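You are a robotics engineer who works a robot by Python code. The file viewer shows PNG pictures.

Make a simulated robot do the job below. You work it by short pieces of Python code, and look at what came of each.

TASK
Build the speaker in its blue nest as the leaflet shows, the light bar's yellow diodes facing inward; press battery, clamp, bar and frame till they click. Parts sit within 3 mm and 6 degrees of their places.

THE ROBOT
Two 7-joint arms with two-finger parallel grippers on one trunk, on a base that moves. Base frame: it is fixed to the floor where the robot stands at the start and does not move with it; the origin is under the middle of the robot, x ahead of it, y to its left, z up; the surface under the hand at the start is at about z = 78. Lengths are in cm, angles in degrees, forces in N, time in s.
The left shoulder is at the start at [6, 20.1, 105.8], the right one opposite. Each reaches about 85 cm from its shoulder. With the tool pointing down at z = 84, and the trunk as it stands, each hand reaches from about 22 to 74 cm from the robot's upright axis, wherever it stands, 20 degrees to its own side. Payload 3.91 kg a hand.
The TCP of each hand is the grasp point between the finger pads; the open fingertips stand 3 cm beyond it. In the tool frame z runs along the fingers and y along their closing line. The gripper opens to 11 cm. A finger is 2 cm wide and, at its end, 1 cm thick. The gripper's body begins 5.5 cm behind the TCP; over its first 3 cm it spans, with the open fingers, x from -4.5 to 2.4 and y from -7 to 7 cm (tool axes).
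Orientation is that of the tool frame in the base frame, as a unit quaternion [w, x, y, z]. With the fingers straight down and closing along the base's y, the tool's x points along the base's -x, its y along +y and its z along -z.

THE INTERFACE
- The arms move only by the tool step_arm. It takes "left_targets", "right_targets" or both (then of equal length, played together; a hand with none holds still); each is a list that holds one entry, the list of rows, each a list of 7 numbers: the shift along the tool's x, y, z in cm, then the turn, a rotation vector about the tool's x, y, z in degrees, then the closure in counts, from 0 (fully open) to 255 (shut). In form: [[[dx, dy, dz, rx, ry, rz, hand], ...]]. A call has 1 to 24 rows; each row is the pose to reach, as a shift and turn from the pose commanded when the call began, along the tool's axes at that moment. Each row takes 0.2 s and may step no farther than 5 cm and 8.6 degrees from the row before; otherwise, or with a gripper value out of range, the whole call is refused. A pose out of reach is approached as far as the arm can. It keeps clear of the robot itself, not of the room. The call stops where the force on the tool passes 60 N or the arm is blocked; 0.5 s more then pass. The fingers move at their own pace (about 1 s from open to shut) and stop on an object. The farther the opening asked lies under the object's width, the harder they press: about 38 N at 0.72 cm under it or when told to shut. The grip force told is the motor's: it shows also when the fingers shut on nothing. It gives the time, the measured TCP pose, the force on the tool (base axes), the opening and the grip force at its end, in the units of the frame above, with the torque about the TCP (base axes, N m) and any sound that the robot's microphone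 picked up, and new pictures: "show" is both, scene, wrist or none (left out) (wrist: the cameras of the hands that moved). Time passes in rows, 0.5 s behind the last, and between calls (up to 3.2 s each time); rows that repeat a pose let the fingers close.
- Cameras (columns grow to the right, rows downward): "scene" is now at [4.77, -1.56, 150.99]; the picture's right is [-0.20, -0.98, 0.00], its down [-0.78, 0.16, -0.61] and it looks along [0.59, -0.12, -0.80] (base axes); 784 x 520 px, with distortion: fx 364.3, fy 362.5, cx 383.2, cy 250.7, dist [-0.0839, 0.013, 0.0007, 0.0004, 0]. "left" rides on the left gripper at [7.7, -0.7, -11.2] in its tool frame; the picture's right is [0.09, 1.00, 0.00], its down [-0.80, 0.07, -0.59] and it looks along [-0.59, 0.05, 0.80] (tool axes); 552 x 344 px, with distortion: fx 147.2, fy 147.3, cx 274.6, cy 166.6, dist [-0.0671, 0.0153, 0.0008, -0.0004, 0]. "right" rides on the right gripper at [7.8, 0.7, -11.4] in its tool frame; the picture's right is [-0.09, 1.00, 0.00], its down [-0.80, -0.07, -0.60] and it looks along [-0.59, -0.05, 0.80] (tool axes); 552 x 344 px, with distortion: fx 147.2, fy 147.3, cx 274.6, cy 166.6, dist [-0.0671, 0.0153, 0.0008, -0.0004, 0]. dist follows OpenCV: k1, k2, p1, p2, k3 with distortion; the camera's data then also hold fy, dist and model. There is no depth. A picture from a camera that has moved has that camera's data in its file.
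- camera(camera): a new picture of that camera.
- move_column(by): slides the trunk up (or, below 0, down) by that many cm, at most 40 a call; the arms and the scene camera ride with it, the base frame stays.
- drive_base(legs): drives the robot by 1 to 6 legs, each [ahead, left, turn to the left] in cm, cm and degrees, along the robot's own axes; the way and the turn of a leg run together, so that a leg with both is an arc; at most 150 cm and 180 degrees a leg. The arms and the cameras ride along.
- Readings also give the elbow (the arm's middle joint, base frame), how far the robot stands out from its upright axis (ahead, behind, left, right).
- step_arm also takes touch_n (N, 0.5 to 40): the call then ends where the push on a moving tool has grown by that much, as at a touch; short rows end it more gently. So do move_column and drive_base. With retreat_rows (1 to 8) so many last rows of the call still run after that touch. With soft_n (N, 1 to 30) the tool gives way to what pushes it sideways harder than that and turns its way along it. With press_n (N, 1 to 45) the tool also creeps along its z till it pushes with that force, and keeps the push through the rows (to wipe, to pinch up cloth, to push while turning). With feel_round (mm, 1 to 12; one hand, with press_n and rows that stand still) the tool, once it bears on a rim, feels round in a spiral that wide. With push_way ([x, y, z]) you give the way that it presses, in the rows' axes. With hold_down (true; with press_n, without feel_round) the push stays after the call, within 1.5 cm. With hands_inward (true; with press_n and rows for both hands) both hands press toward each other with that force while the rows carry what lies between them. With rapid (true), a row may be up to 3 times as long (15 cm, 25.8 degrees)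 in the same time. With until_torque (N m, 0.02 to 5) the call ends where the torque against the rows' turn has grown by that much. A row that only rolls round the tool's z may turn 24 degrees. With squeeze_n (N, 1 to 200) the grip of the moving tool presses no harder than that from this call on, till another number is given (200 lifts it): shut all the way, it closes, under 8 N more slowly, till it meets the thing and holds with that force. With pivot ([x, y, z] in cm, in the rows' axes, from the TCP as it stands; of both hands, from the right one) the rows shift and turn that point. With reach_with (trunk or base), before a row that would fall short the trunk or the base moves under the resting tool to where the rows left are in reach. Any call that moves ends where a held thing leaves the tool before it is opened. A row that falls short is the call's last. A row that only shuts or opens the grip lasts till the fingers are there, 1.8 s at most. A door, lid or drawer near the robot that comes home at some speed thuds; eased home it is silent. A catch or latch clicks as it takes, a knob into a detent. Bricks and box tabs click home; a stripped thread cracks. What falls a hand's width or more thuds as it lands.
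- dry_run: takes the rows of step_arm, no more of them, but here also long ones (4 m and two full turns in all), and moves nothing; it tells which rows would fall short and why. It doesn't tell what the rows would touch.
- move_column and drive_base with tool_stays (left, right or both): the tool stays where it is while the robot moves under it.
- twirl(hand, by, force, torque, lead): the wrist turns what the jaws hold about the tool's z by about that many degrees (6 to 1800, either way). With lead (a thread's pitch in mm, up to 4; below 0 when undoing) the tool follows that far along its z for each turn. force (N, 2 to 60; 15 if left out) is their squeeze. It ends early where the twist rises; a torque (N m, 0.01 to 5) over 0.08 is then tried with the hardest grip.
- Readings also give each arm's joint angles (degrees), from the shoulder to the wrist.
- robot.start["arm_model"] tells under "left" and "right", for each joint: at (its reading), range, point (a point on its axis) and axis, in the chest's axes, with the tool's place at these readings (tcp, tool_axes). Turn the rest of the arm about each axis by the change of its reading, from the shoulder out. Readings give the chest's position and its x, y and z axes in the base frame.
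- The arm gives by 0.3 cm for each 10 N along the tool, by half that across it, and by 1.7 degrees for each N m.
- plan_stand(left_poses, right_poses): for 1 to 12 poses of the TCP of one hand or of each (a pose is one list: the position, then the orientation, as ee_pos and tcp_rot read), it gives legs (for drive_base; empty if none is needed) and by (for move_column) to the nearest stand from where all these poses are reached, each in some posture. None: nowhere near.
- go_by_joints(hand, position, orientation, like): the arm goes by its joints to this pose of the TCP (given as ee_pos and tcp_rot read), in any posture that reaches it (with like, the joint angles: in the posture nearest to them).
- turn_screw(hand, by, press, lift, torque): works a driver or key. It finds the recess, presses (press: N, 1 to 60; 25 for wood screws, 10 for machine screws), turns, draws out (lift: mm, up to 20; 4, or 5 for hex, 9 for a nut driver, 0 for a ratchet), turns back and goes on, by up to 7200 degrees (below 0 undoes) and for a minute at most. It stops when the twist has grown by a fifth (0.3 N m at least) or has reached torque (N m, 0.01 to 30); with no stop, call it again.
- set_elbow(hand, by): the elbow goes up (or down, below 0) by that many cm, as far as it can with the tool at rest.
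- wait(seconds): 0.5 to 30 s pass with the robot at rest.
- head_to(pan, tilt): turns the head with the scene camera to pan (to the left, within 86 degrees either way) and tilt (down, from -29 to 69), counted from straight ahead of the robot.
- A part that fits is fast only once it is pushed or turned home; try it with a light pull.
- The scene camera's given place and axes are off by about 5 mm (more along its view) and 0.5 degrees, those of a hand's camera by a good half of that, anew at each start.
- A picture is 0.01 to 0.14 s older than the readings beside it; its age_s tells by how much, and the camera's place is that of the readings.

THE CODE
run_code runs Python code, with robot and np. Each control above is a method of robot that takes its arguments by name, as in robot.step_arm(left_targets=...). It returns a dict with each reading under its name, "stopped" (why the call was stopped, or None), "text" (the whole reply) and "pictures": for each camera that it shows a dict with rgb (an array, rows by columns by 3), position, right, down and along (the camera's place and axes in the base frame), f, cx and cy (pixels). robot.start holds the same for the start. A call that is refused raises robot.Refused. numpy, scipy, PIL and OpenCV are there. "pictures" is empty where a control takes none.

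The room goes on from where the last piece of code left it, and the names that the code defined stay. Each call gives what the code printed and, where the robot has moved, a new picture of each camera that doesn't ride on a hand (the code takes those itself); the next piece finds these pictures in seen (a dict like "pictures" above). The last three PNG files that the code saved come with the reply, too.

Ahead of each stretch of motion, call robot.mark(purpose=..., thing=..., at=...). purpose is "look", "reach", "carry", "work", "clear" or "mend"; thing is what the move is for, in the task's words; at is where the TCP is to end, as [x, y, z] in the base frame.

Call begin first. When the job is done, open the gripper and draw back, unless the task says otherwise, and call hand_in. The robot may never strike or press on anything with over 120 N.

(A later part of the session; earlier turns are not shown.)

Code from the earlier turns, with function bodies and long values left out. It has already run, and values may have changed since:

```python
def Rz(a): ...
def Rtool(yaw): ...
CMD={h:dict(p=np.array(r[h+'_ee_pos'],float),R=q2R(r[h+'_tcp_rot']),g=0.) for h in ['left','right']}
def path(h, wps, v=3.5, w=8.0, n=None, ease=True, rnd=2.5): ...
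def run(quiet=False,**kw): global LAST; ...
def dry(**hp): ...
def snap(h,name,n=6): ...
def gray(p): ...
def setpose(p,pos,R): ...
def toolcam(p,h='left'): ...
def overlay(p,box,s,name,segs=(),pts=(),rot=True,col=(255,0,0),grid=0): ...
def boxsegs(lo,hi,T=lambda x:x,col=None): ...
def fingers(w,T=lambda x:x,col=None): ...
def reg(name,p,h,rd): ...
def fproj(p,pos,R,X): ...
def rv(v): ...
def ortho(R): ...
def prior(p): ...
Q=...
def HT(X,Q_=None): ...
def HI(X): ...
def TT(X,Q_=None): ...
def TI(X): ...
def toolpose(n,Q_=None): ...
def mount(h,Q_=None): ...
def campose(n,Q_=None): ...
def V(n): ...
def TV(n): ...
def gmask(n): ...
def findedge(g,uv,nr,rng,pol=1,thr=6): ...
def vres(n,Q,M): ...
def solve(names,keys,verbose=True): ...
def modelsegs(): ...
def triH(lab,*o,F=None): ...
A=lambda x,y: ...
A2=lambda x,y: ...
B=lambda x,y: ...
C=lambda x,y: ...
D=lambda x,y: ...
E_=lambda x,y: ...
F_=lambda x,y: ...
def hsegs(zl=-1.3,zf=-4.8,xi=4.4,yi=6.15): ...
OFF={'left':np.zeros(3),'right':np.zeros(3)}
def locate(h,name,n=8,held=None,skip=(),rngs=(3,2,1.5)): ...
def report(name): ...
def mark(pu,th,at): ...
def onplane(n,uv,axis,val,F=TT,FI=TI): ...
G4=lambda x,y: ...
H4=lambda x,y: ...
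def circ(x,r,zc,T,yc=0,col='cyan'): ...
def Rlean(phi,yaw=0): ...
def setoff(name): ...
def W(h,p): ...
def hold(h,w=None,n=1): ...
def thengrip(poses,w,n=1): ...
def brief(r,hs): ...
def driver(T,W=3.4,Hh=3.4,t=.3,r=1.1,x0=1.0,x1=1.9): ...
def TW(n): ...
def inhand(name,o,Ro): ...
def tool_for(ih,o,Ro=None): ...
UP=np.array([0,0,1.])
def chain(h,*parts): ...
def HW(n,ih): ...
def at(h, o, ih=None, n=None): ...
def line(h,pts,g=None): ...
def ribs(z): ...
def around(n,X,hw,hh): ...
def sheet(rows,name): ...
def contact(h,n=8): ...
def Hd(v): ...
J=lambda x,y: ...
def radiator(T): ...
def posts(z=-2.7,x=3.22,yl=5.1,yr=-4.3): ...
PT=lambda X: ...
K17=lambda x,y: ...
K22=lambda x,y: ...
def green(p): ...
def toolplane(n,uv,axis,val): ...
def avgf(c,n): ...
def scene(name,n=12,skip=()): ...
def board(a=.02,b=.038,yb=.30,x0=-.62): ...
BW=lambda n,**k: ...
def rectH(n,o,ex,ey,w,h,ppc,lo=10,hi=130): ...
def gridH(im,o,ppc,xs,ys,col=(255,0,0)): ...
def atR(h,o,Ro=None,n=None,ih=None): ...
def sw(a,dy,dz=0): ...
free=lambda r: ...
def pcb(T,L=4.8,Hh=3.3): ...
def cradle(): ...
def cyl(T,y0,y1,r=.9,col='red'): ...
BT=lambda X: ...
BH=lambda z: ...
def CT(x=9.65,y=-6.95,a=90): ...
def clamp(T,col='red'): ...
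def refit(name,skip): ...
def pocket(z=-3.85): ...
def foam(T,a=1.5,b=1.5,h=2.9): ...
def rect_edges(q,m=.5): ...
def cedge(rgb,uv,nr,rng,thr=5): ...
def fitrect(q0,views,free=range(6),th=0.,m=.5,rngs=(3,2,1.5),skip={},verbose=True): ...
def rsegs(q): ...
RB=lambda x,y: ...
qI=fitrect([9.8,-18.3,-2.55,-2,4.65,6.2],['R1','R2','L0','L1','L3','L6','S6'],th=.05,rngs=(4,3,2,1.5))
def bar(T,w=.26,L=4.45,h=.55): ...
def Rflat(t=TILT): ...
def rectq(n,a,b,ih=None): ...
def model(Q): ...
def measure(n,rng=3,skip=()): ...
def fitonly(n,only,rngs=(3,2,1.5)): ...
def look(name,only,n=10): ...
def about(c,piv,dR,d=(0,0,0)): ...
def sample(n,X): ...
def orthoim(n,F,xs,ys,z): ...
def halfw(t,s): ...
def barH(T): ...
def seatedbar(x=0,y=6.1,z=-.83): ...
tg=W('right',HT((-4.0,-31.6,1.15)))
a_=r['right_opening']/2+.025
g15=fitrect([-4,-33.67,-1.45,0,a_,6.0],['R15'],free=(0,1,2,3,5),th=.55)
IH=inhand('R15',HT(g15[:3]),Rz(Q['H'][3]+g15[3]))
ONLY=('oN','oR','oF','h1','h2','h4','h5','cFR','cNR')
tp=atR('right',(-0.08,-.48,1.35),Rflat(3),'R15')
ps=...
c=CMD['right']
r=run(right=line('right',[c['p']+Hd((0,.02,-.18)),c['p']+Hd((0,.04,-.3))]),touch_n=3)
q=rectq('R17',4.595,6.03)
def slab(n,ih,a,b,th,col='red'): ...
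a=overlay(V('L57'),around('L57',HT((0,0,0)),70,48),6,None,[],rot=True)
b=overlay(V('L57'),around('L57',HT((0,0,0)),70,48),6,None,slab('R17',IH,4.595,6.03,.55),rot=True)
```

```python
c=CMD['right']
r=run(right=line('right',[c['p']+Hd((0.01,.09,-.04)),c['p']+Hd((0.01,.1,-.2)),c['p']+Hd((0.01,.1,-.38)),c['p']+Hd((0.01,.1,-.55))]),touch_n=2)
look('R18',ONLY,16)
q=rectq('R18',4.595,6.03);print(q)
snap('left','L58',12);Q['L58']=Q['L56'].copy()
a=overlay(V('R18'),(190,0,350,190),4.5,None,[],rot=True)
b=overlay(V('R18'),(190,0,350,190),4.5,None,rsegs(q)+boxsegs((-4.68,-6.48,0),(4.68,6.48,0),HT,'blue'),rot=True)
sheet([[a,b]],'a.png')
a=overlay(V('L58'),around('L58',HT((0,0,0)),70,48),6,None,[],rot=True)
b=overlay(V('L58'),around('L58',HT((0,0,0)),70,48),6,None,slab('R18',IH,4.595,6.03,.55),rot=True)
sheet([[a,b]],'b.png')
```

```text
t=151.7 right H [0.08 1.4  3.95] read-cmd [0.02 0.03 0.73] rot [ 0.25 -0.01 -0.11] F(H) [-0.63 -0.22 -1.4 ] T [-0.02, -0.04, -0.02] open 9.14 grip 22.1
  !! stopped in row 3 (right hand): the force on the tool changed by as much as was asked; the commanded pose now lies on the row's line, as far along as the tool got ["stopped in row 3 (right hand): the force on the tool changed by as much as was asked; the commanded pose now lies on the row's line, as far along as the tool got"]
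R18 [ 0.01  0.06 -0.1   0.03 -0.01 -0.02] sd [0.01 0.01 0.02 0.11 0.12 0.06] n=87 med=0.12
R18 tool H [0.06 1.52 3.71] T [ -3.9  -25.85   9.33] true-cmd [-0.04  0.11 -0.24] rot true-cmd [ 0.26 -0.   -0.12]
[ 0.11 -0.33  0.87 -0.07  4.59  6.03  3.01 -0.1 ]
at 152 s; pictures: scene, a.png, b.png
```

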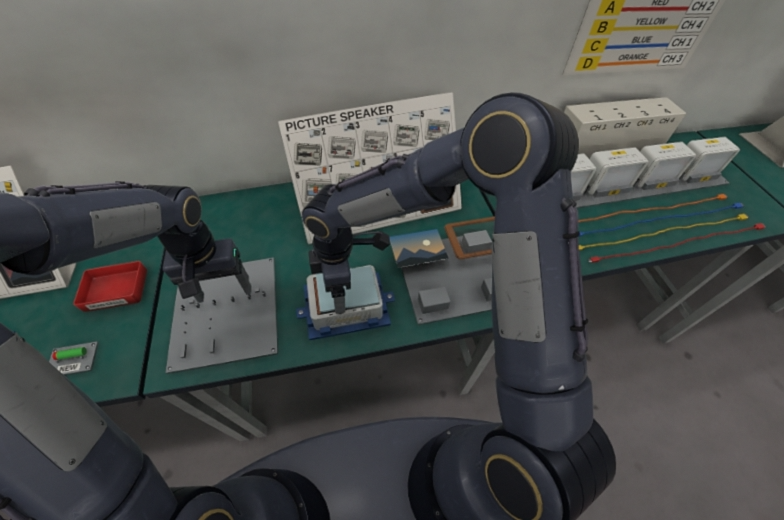

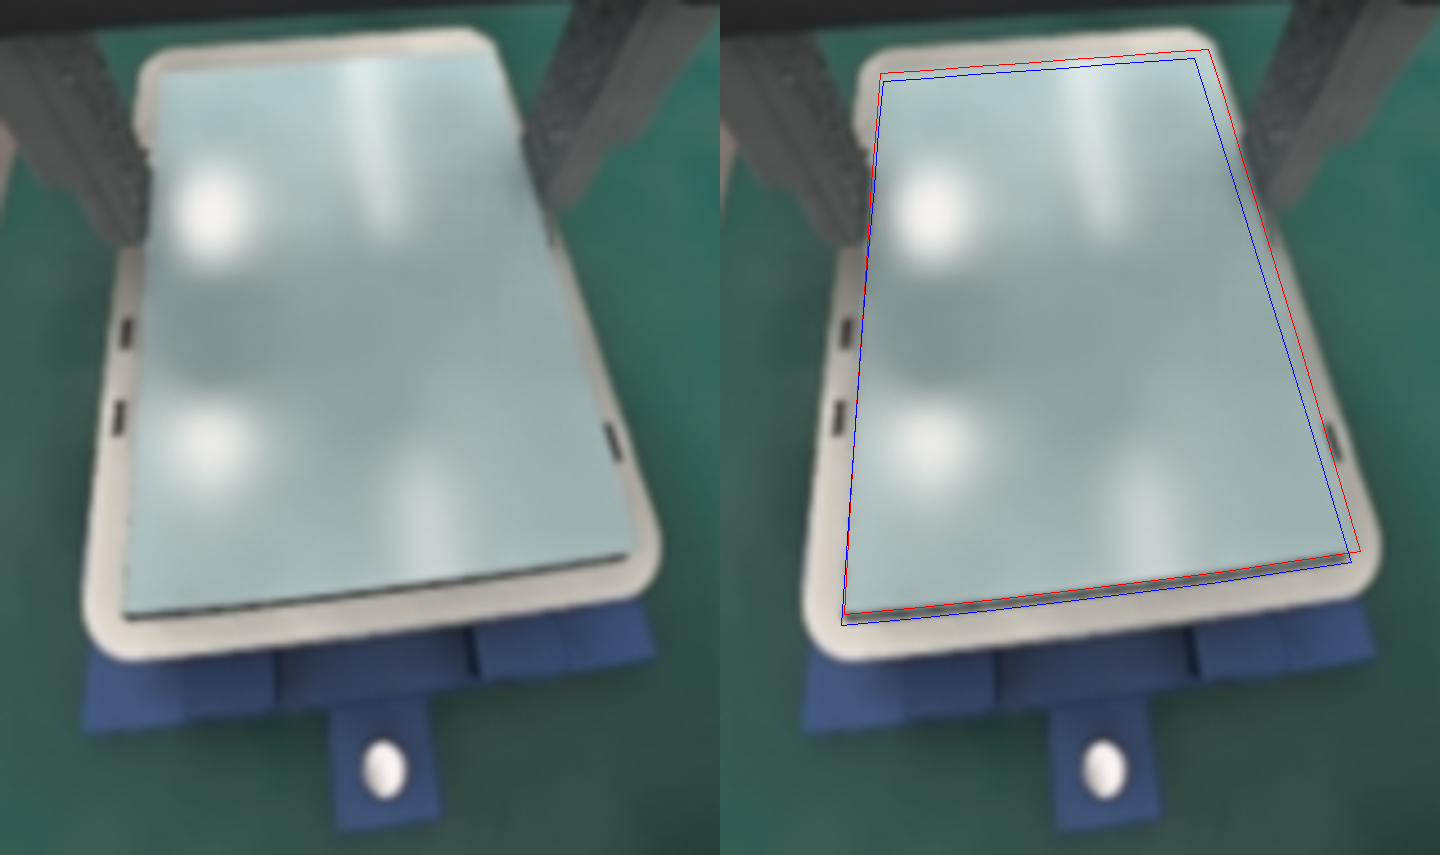

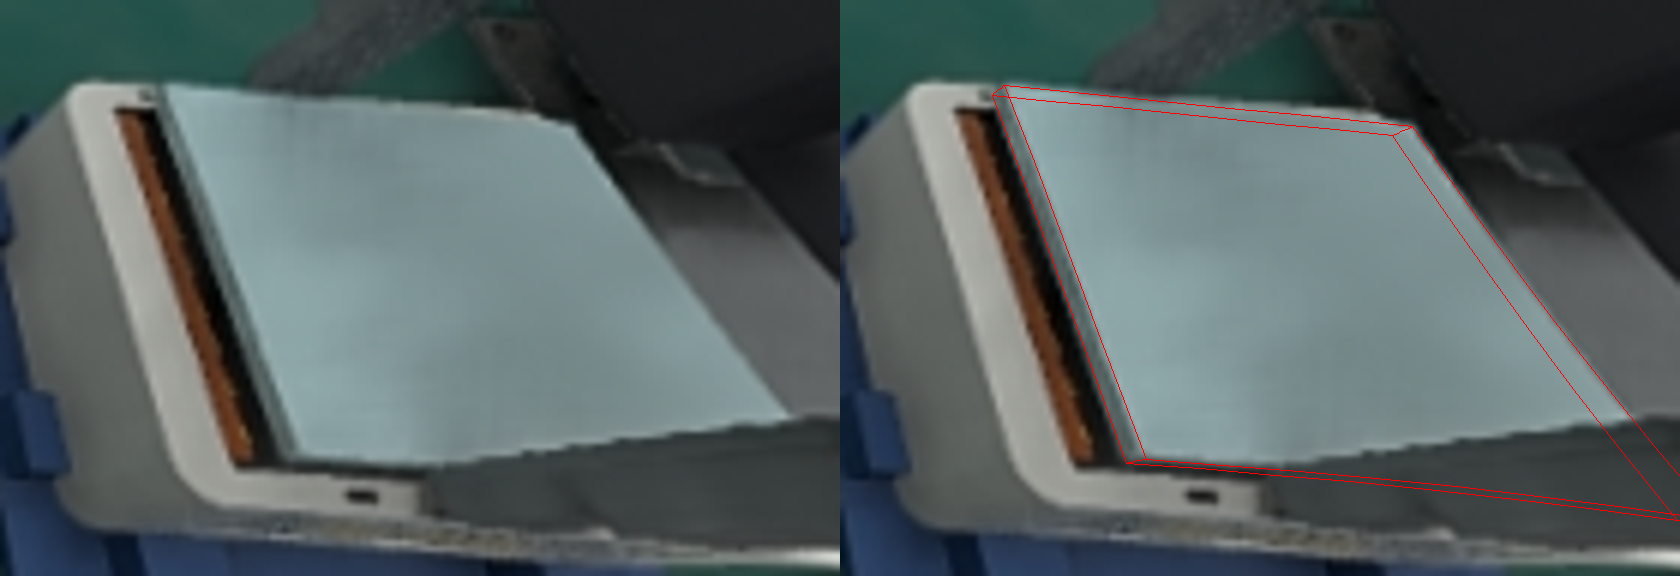

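```python
c=CMD['right']
r=run(right=line('right',[c['p']+Hd((-.09,-.02,0.0))]))
look('R19',ONLY,16)
q=rectq('R19',4.595,6.03);print(q)
a=overlay(V('R19'),(190,0,350,190),4.5,None,[],rot=True)
b=overlay(V('R19'),(190,0,350,190),4.5,None,rsegs(q)+boxsegs((-4.68,-6.48,0),(4.68,6.48,0),HT,'blue'),rot=True)
sheet([[a,b]],'a.png')
```

```text
t=152.1 right H [0.09 1.45 3.85] read-cmd [ 0.09  0.08 -0.1 ] rot [ 0.25 -0.01 -0.11] F(H) [ 0.41  0.86 -1.5 ] T [-0.03, 0.0, 0.01] open 9.14 grip 21.2
R19 [-0.08  0.04 -0.12  0.02  0.01  0.02] sd [0.01 0.01 0.02 0.11 0.12 0.06] n=87 med=0.14
R19 tool H [-0.08  1.5   3.71] T [ -4.04 -25.87   9.34] true-cmd [-0.08  0.11 -0.23] rot true-cmd [ 0.3  -0.01 -0.11]
[-0.03 -0.34  0.87 -0.05  4.59  6.03  3.05 -0.11]
at 152 s; pictures: scene, a.png
```

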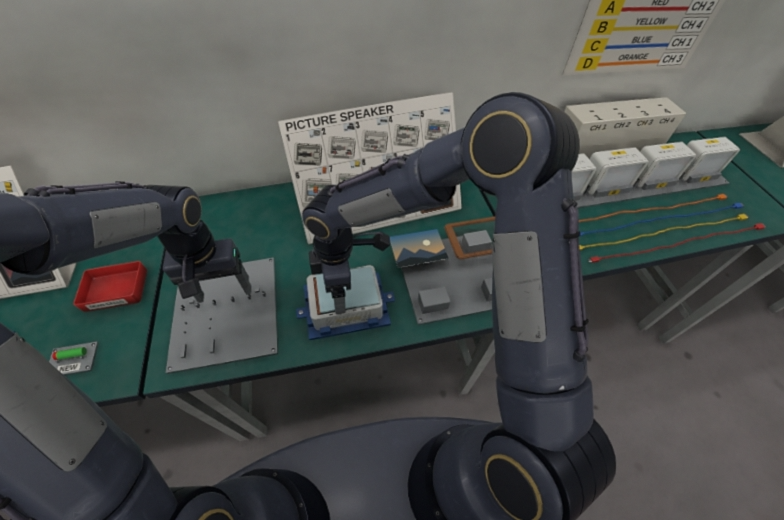

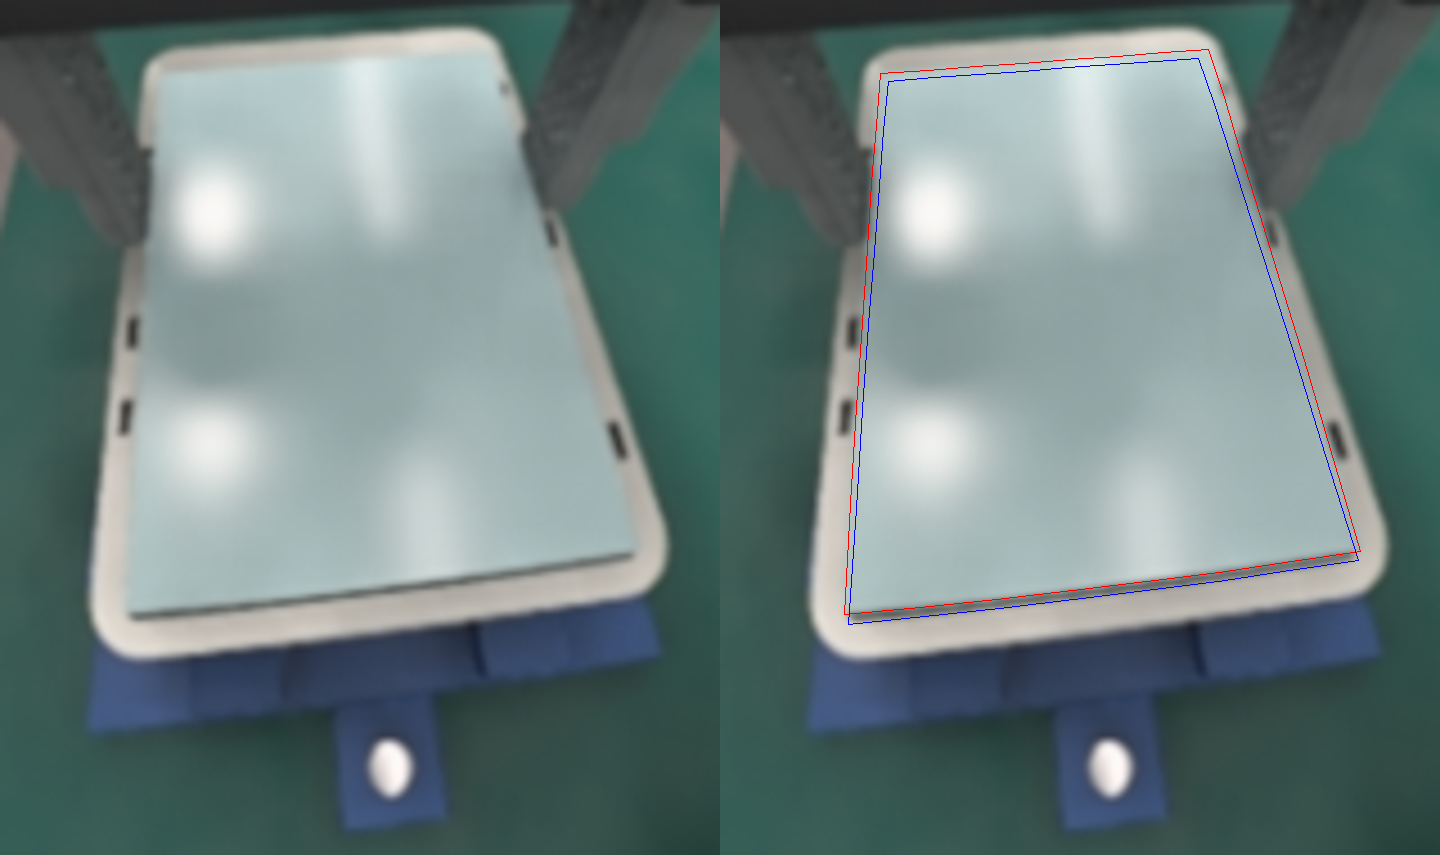

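```python
c=CMD['right']
r=run(right=line('right',[c['p']+Hd((0,0,-.15)),c['p']+Hd((0,0,-.3)),c['p']+Hd((0,-.01,-.45))]),touch_n=3)
look('R20',ONLY,16)
q=rectq('R20',4.595,6.03);print(q)
a=overlay(V('R20'),(190,0,350,190),4.5,None,[],rot=True)
b=overlay(V('R20'),(190,0,350,190),4.5,None,rsegs(q)+boxsegs((-4.68,-6.48,0),(4.68,6.48,0),HT,'blue'),rot=True)
sheet([[a,b]],'a.png')
snap('left','L59',12);Q['L59']=Q['L56'].copy()
a=overlay(V('L59'),around('L59',HT((0,0,0)),70,48),6,None,[],rot=True)
b=overlay(V('L59'),around('L59',HT((0,0,0)),70,48),6,None,slab('R20',IH,4.595,6.03,.55),rot=True)
sheet([[a,b]],'b.png')
```

```text
t=153.0 right H [0.08 1.35 3.43] read-cmd [ 0.1  -0.01 -0.07] rot [ 0.25 -0.01 -0.11] F(H) [ 0.38 -0.15 -1.  ] T [-0.04, -0.02, 0.0] open 9.14 grip 22.1
R20 [-0.16  0.12 -0.05  0.02  0.01 -0.02] sd [0.01 0.01 0.02 0.11 0.12 0.06] n=86 med=0.13
R20 tool H [-0.09  1.52  3.33] T [ -4.06 -25.85   8.95] true-cmd [-0.1   0.14 -0.17] rot true-cmd [ 0.21  0.04 -0.11]
[-0.05 -0.32  0.49 -0.06  4.59  6.03  2.97 -0.05]
at 153 s; pictures: scene, a.png, b.png
```

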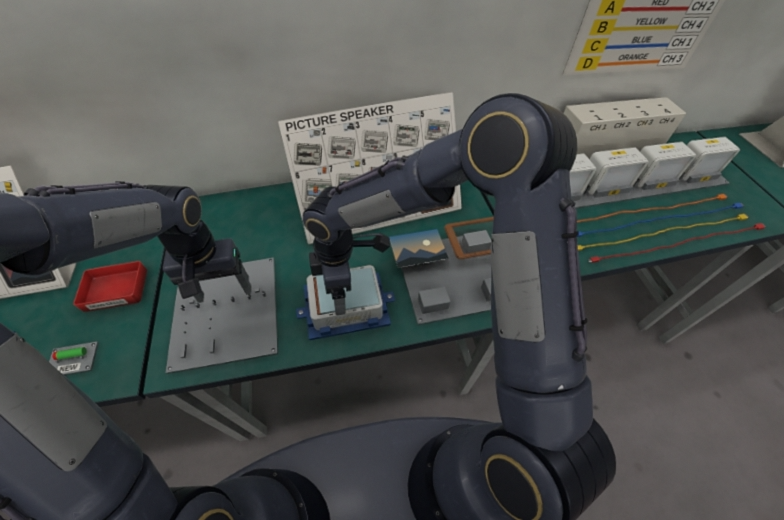

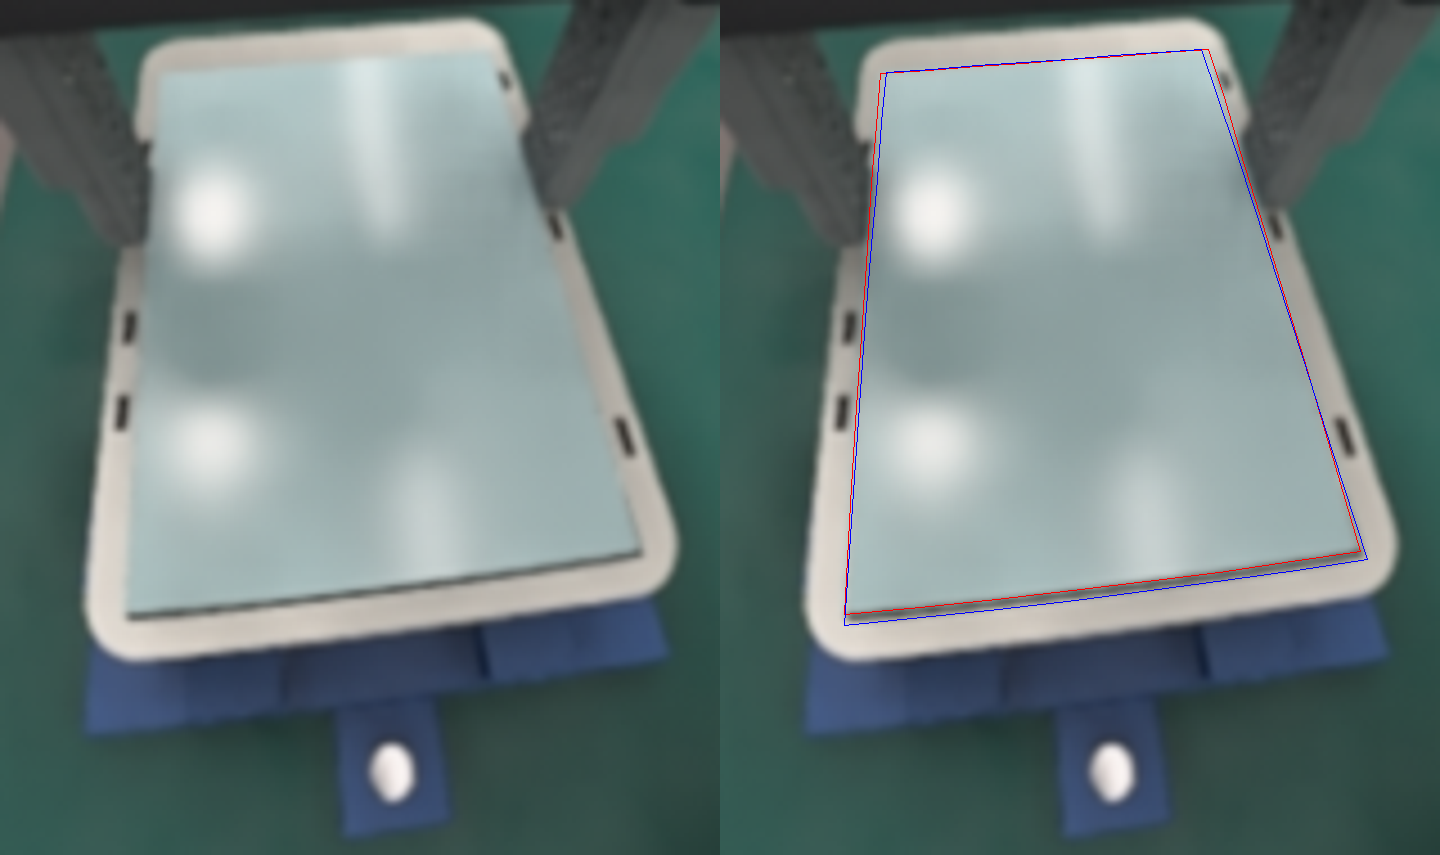

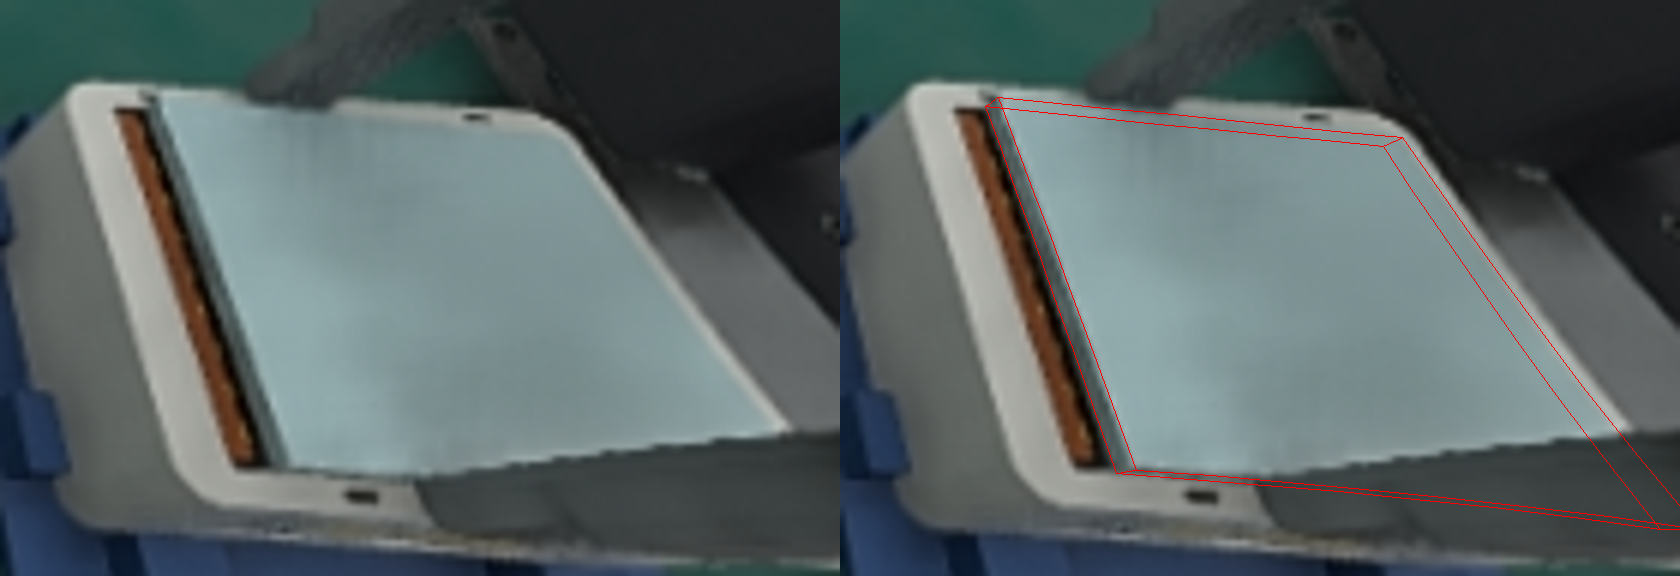

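```python
c=CMD['right']
r=run(right=line('right',[c['p']+Hd((0.02,-.08,-.1))]))
mark('clear','light guide',CMD['right']['p'])
r=run(right=hold('right',10.4,1))
look('R21',ONLY,16)
qs=[0,-.38,-.25,0,4.595,6.03]
a=overlay(V('R21'),(190,0,350,190),4.5,None,[],rot=True)
b=overlay(V('R21'),(190,0,350,190),4.5,None,rsegs(qs),rot=True)
sheet([[a,b]],'a.png')
snap('left','L60',12);Q['L60']=Q['L56'].copy()
a=overlay(V('L60'),around('L60',HT((0,0,0)),80,48),6,None,[],rot=True)
scene('S13',12)
b=overlay(V('S13'),(300,255,390,330),8,None,[],rot=False)
sheet([[a,b]],'b.png')
```

```text
t=153.4 right H [0.18 1.44 3.22] read-cmd [ 0.15  0.17 -0.18] rot [ 0.25 -0.01 -0.11] F(H) [-0.41 -0.05 -0.7 ] T [0.03, 0.04, -0.01] open 9.14 grip 21.7
t=154.1 right H [0.15 1.4  3.26] read-cmd [ 0.13  0.12 -0.14] rot [ 0.16  0.06 -0.11] F(H) [ 0.19  0.68 -0.4 ] T [0.0, -0.02, -0.02] open 10.44 grip 0.1
  !! None ['left_mean force: [0.01, 0.26, -0.05]', 'right_mean force: [-0.12, 0.13, -0.47]']
R21 [-0.09  0.01 -0.06  0.01  0.    0.  ] sd [0.01 0.01 0.02 0.11 0.12 0.06] n=91 med=0.17
R21 tool H [-0.04  1.42  3.18] T [ -4.01 -25.95   8.8 ] true-cmd [-0.07  0.12 -0.22] rot true-cmd [ 0.18  0.07 -0.07]
S13 [ 0.01  0.06 -0.08  0.03  0.03 -0.04] sd [0.07 0.07 0.06 0.05 0.06 0.05] n=197 med=0.20
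at 154 s; pictures: scene, a.png, b.png
```

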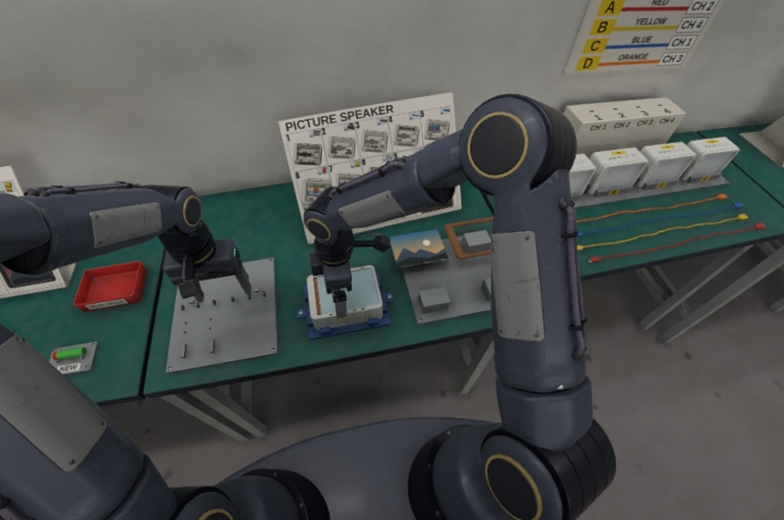

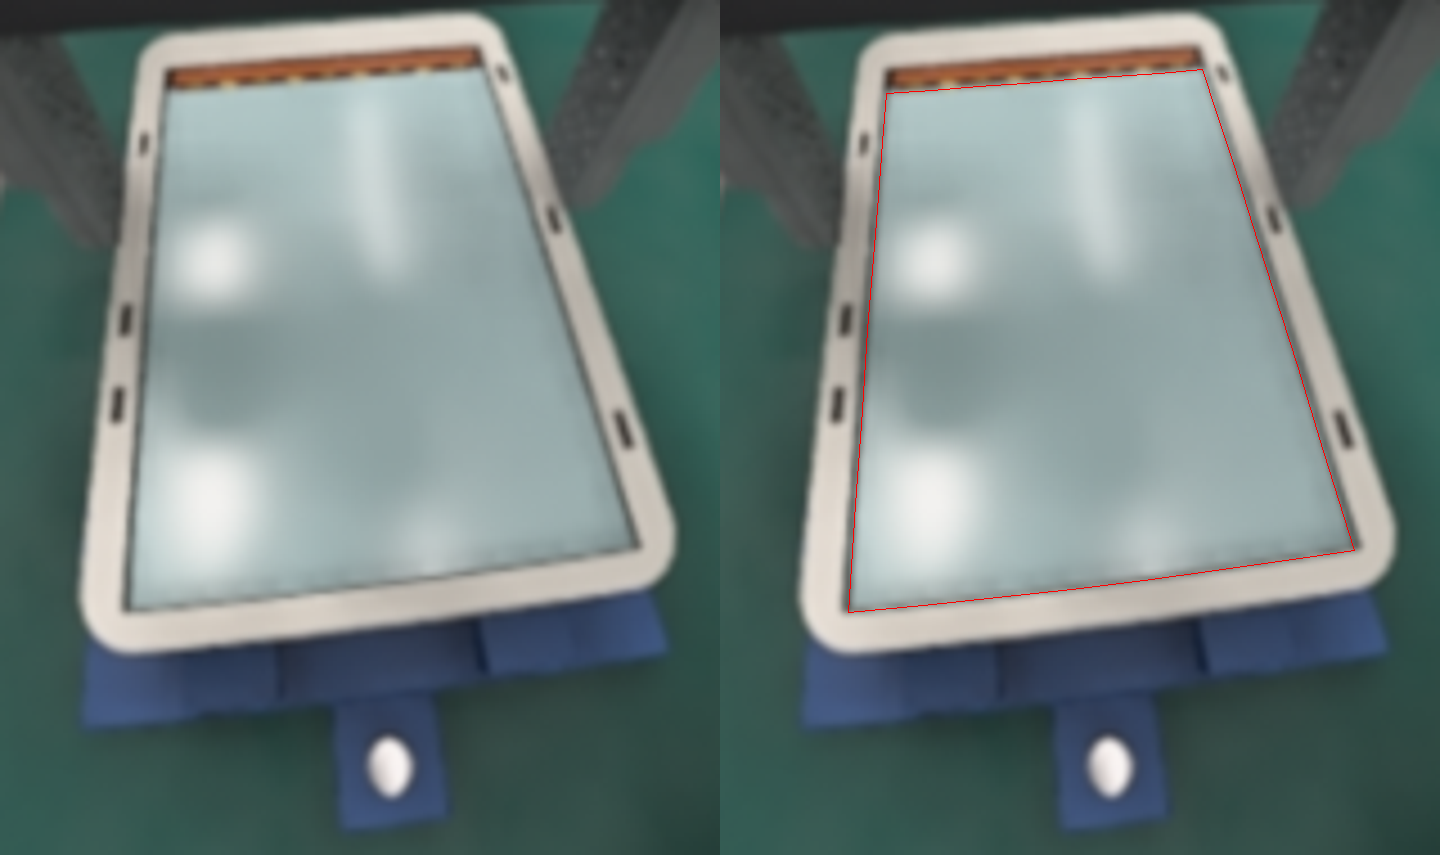

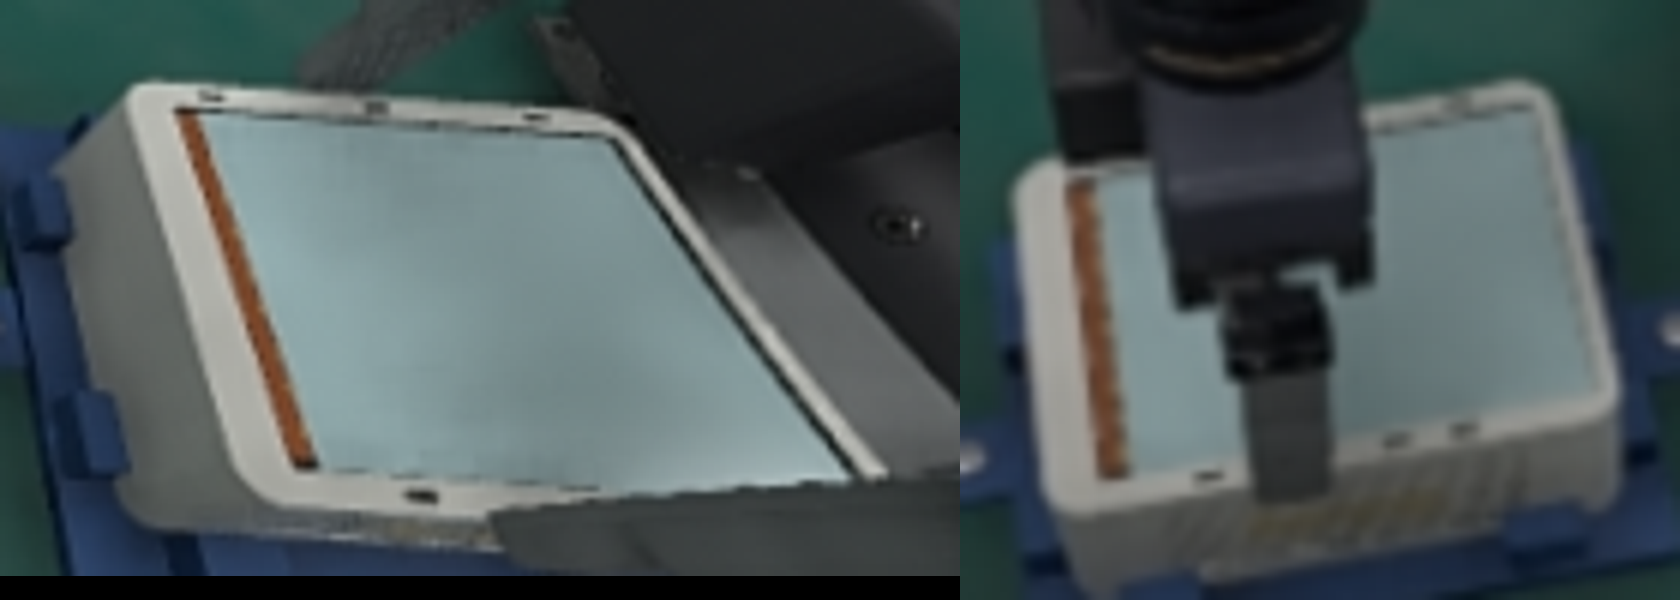

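```python
print([onplane('S11',uv,2,-6.0,HT,HI) for uv in [(307,243),(462,220)]])
setoff('R21');OFF['right']=np.array([-.1,.1,.0])
c=CMD['right']
tg=W('right',HT((9.52,-16.4,3.2)))
ps=path('right',[(c['p']+UP*2.6,None,None),(W('right',HT((8.8,-14.6,5.6))),Rtool(90+.1),10.6),(tg,None,10.6)],v=3.6)
dry(right=ps)
mark('reach','picture',tg-UP*2.5)
r=run(right=ps)
snap('right','R22',16);Q['R22']=np.zeros(6);report('R22')
i1=fitrect(qI,['R22'],free=(0,1,3,4,5),th=.1)
i2=fitrect([9.5,-18.6,-2,0,4.595,6.1],['R22'],free=(0,1,2,3,5),th=.1)
i3=fitrect(qI,['R22','R4','R5','S11'],th=.1)
overlay(V('R22'),(170,0,400,195),5,'a.png',rsegs(i2),rot=True)
```

```text
[array([19.36,  7.38, -6.  ]), array([ 18.65, -33.51,  -6.  ])]
every row is in reach
t=156.5 right H [  9.61 -16.64   3.06] read-cmd [ 0.02 -0.13 -0.14] rot [ 0.25 -0.07 -0.39] F(H) [-0.02 -0.2  -0.7 ] T [0.01, -0.02, -0.01] open 10.44 grip 0.0
R22 tool H [  9.49 -16.59   3.03] T [  5.53 -43.95   8.65] true-cmd [-0.11 -0.09 -0.17] rot true-cmd [ 0.23  0.01 -0.3 ]
[  9.49 -18.54  -2.06  -0.01   4.63   6.08] R22F:-0.0(22) R22N:-0.1(24) R22L:0.0(24) R22R:-0.0(21)
[  9.49 -18.58  -1.93  -0.01   4.59   6.04] R22F:-0.0(22) R22N:-0.1(24) R22L:0.0(24) R22R:-0.0(21)
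[  9.5  -18.53  -2.01   0.09   4.62   6.06] R22F:-0.1(22) R22N:-0.1(24) R22L:-0.1(24) R22R:0.3(21) R4F:-0.4(7) R4N:0.5(12) R4L:-0.3(5) R4R:0.5(22) R5F:0.5(24) R5N:-0.1(18) R5L:0.2(11) R5R:-0.4(23) S11F:-0.6(24) S11N:0.7(23) S11L:0.0(22) S11R:-0.4(22)
at 157 s; pictures: scene, a.png
```

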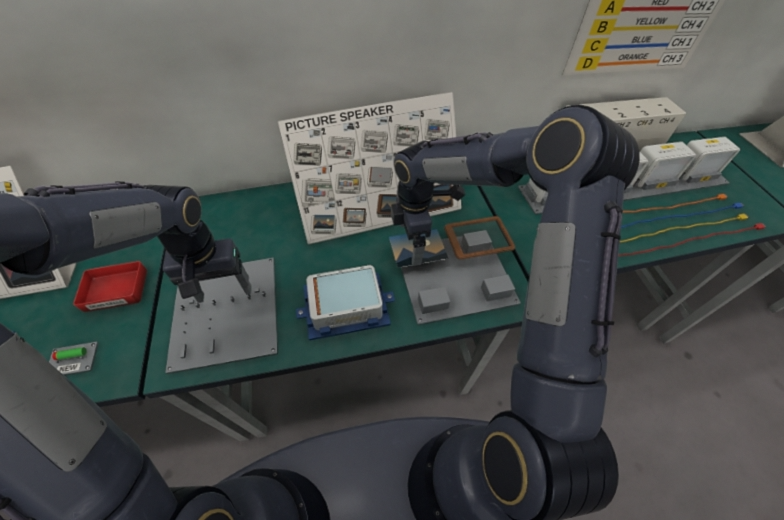

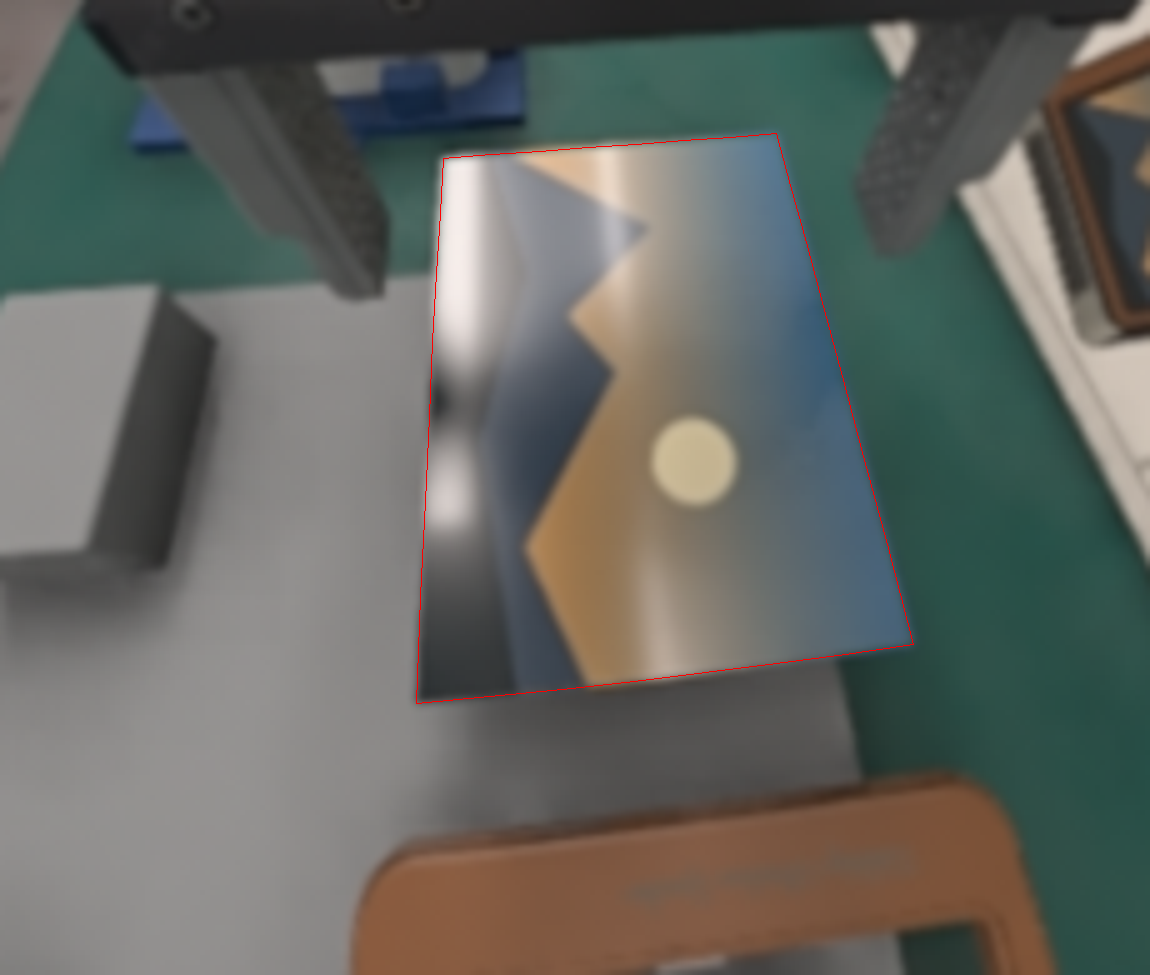

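```python
setoff('R22')
tg=W('right',HT((9.46,-16.55,.66)))
ps=path('right',[(W('right',HT((9.47,-16.55,1.8))),None,10.4),(tg,None,10.2)],v=1.2,rnd=.5)
r=run(right=ps,touch_n=4)
if not r['stopped']:
    r=run(right=hold('right',0,1),squeeze_n=14)
snap('right','R23',16);Q['R23']=np.zeros(6);report('R23')
i23=fitrect([9.49,-18.55,-1.93,0,4.595,6.03],['R23'],free=(0,1,2,3,5),th=.1)
i23b=fitrect(np.r_[i23,0,0],['R23'],free=(0,1,2,3,5,6,7),th=.1)
i23=fitrect([9.49,-18.55,-1.93,0,4.595,6.03],['R23'],free=(0,1,2,3),th=.1)
overlay(V('R23'),(170,0,380,195),5,'a.png',rsegs(i23),rot=True)
```

```text
t=158.1 right H [  9.52 -16.43   0.65] read-cmd [-0.06  0.04 -0.19] rot [ 0.4   0.11 -0.23] F(H) [ 0.45 -0.46  0.1 ] T [0.0, -0.01, 0.01] open 10.12 grip 0.1
t=160.0 right H [  9.44 -16.43   0.68] read-cmd [-0.14  0.03 -0.16] rot [ 0.24  0.1  -0.23] F(H) [ 1.36 -0.37  1.3 ] T [-0.03, 0.0, -0.02] open 9.13 grip 11.2
  !! None ['left_mean force: [0.05, -0.25, 0.19]', 'right_mean force: [-0.01, -0.03, -0.08]']
R23 tool H [  9.41 -16.41   0.58] T [  5.45 -43.78   6.21] true-cmd [-0.17  0.04 -0.25] rot true-cmd [ 0.31  0.13 -0.26]
[  9.45 -18.59  -1.95   0.14   4.59   6.02] R23F:0.0(14) R23N:0.0(12) R23L:-0.0(24) R23R:-0.0(21)
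[  9.45 -18.58  -1.95   0.14   4.59   6.02  -0.07   0.07] R23F:0.0(14) R23N:0.0(12) R23L:-0.0(24) R23R:-0.0(21)
[  9.46 -18.58  -1.97   0.14   4.59   6.03] R23F:0.1(14) R23N:0.1(12) R23L:-0.1(24) R23R:-0.0(21)
at 160 s; pictures: scene, a.png
```

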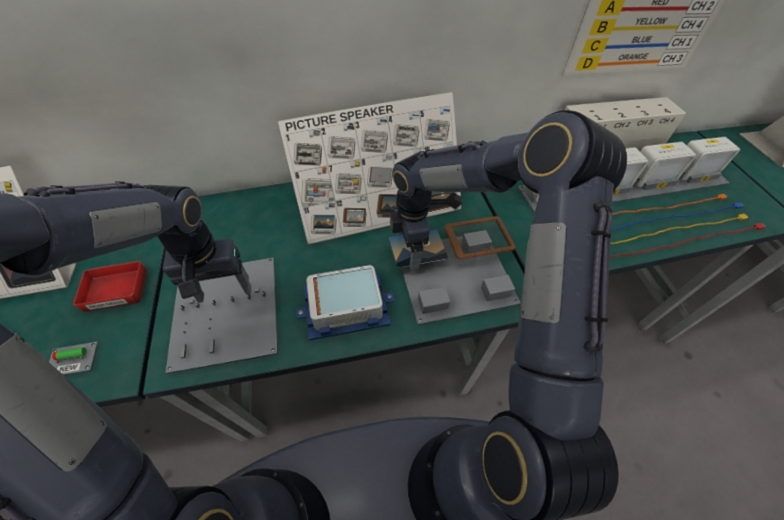

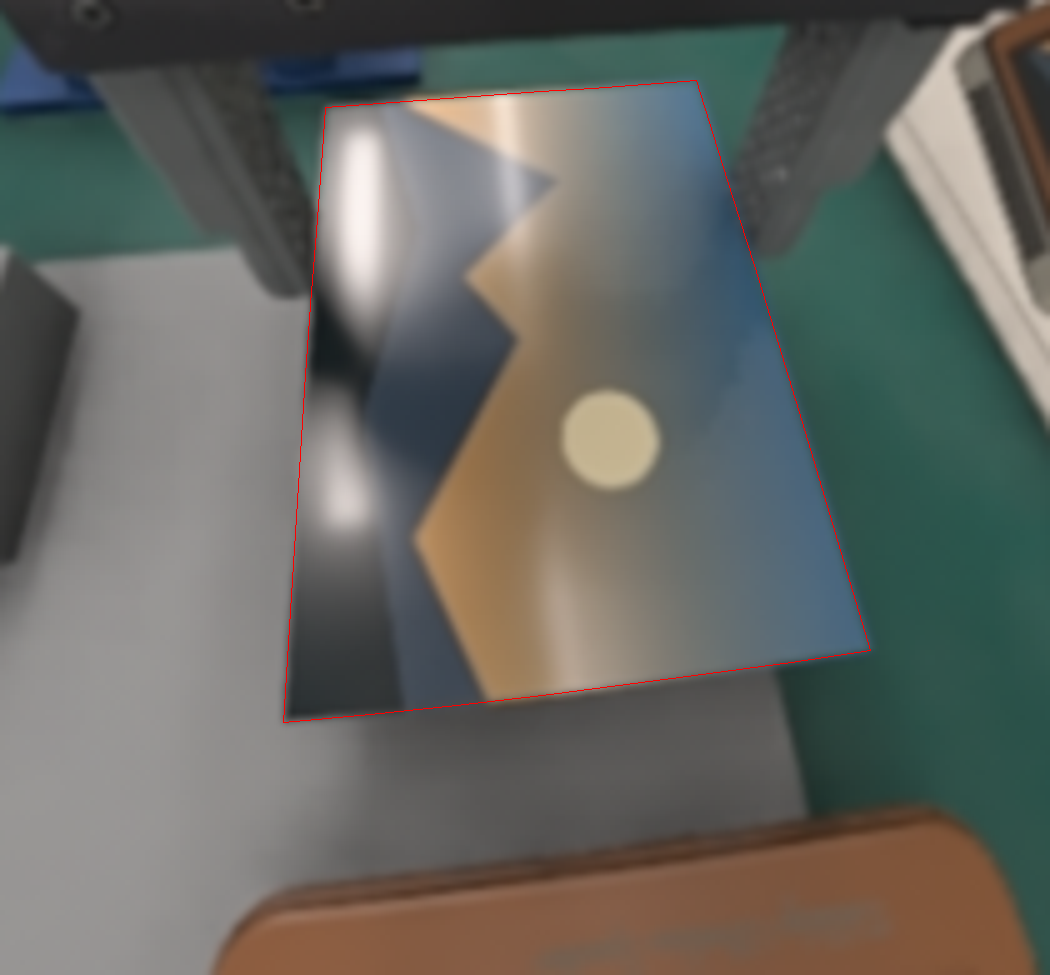

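```python
IH=inhand('R23',HT(i23[:3]),Rz(Q['H'][3]+i23[3]));IHi=IH;print(IH[0])
tp=atR('right',(-0.07,-.45,1.0),Rflat(5.3),'R23')
c=CMD['right']
ps=chain('right',([(c['p']+UP*4.2,None,None),(tp[0]+Hd((1,-2.5,1.6)),tp[1],None),(tp[0]+UP*.5,None,None)],dict(v=3.0)),([(tp[0],None,None)],dict(n=1)))
dry(right=ps)
mark('carry','picture',tp[0]-UP*.5)
r=run(right=ps)
look('R24',ONLY,16)
q=rectq('R24',4.595,6.03);print(q)
i24=fitrect(q,['R24'],free=(0,1,2,3,6,7),th=.1)
a=overlay(V('R24'),(190,0,350,190),4.5,None,[],rot=True)
b=overlay(V('R24'),(190,0,350,190),4.5,None,rsegs(q)+boxsegs((-4.68,-6.48,0),(4.68,6.48,0),HT,'blue'),rot=True)
sheet([[a,b]],'a.png')
```

```text
[ 2.18 -0.06  2.54]
every row is in reach
t=163.2 right H [0.11 1.55 3.9 ] read-cmd [ 0.03  0.15 -0.1 ] rot [-0.03  0.09 -0.4 ] F(H) [-0.    0.81  0.3 ] T [0.01, -0.01, 0.02] open 9.13 grip 11.4
R24 [-0.11  0.07 -0.05 -0.03  0.02  0.02] sd [0.01 0.01 0.02 0.11 0.12 0.08] n=87 med=0.43
R24 tool H [-0.05  1.64  3.88] T [ -4.01 -25.73   9.5 ] true-cmd [-0.13  0.21 -0.12] rot true-cmd [-0.05  0.11 -0.33]
[-0.01 -0.3   1.15 -0.08  4.59  6.03  4.94  0.01]
[-0.03 -0.49  1.39  0.01  4.59  6.03  8.04  0.14] R24F:-0.1(16) R24N:-0.1(14) R24L:0.0(24) R24R:0.0(24)
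at 163 s; pictures: scene, a.png
```

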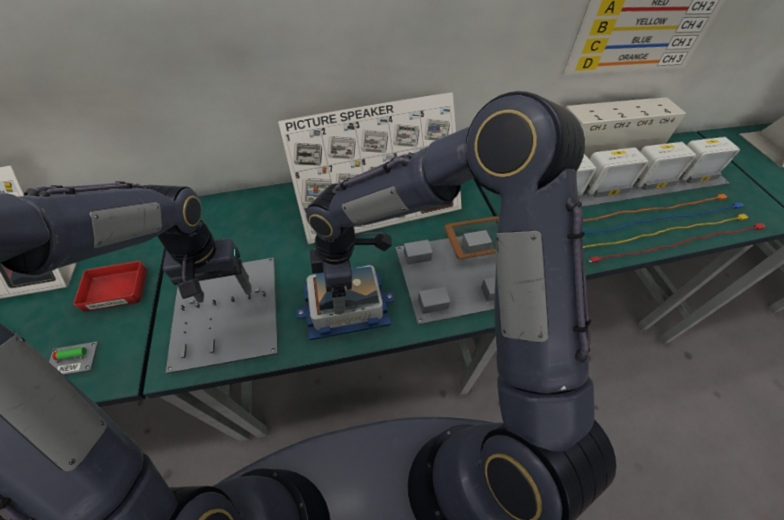

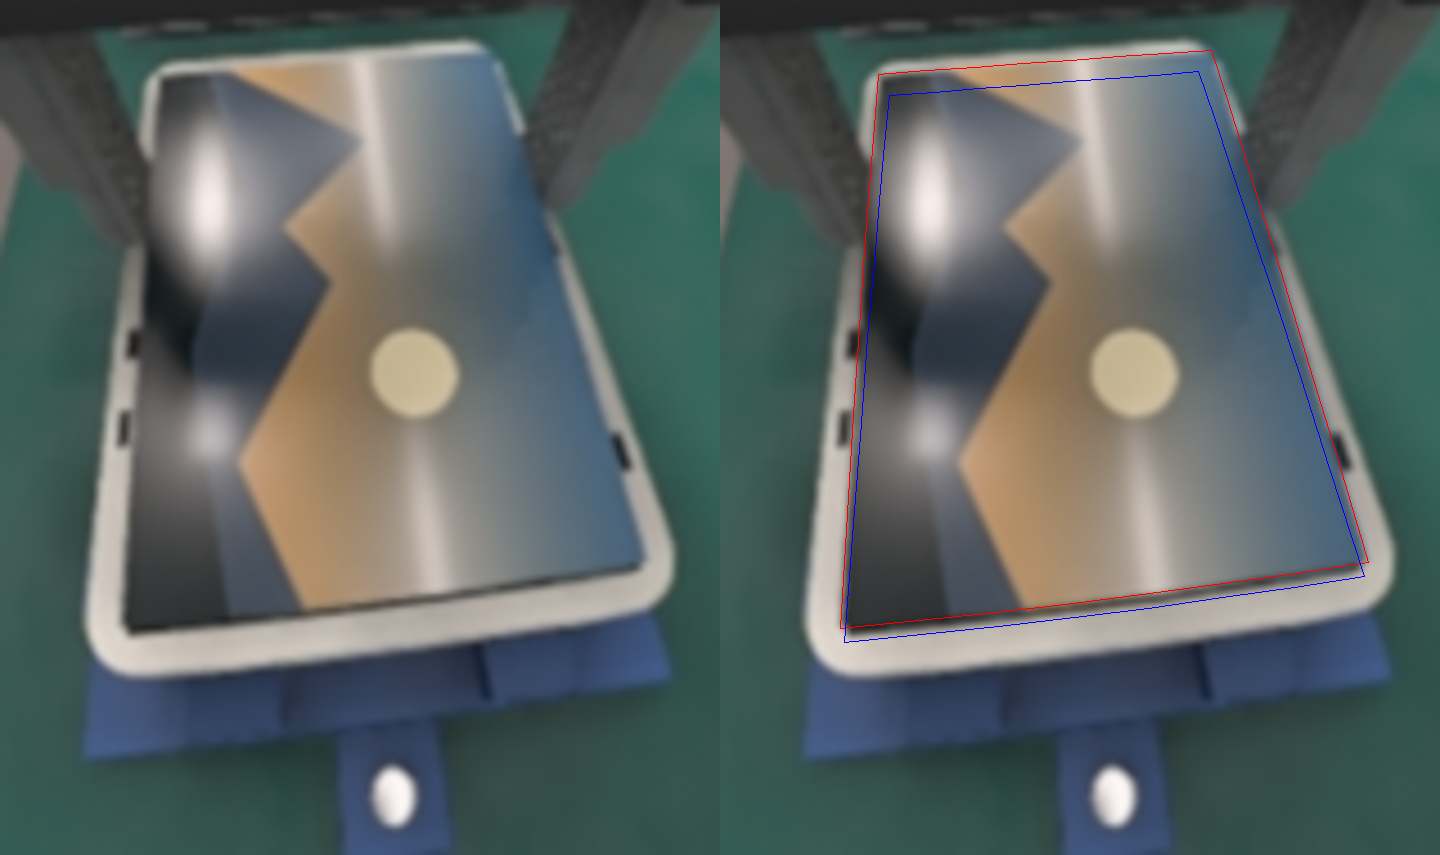

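```python
c=CMD['right']
r=run(right=line('right',[c['p']+Hd((0.01,-.02,-.22)),c['p']+Hd((0.02,-.04,-.44)),c['p']+Hd((0.02,-.05,-.64))]),touch_n=3)
look('R25',ONLY,16)
q=rectq('R25',4.595,6.03);print(q)
a=overlay(V('R25'),(190,0,350,190),4.5,None,[],rot=True)
b=overlay(V('R25'),(190,0,350,190),4.5,None,rsegs(q)+boxsegs((-4.68,-6.48,0),(4.68,6.48,0),HT,'blue'),rot=True)
sheet([[a,b]],'a.png')
snap('left','L61',12);Q['L61']=Q['L56'].copy()
a=overlay(V('L61'),around('L61',HT((0,0,0)),70,48),6,None,[],rot=True)
b=overlay(V('L61'),around('L61',HT((0,0,0)),70,48),6,None,slab('R25',IH,4.595,6.03,.1),rot=True)
sheet([[a,b]],'b.png')
```

```text
t=164.2 right H [0.07 1.34 3.21] read-cmd [-0.   -0.01 -0.15] rot [-0.26 -0.   -0.4 ] F(H) [-0.04 -0.3   0.2 ] T [-0.12, -0.07, -0.05] open 9.13 grip 11.9
R25 [-0.06  0.14 -0.03 -0.04 -0.    0.  ] sd [0.01 0.01 0.02 0.11 0.12 0.08] n=87 med=0.46
R25 tool H [-0.04  1.5   3.21] T [ -4.01 -25.87   8.83] true-cmd [-0.14  0.13 -0.15] rot true-cmd [-0.33  0.   -0.34]
[-0.   -0.45  0.49 -0.08  4.59  6.03  4.65 -0.07]
at 164 s; pictures: scene, a.png, b.png
```

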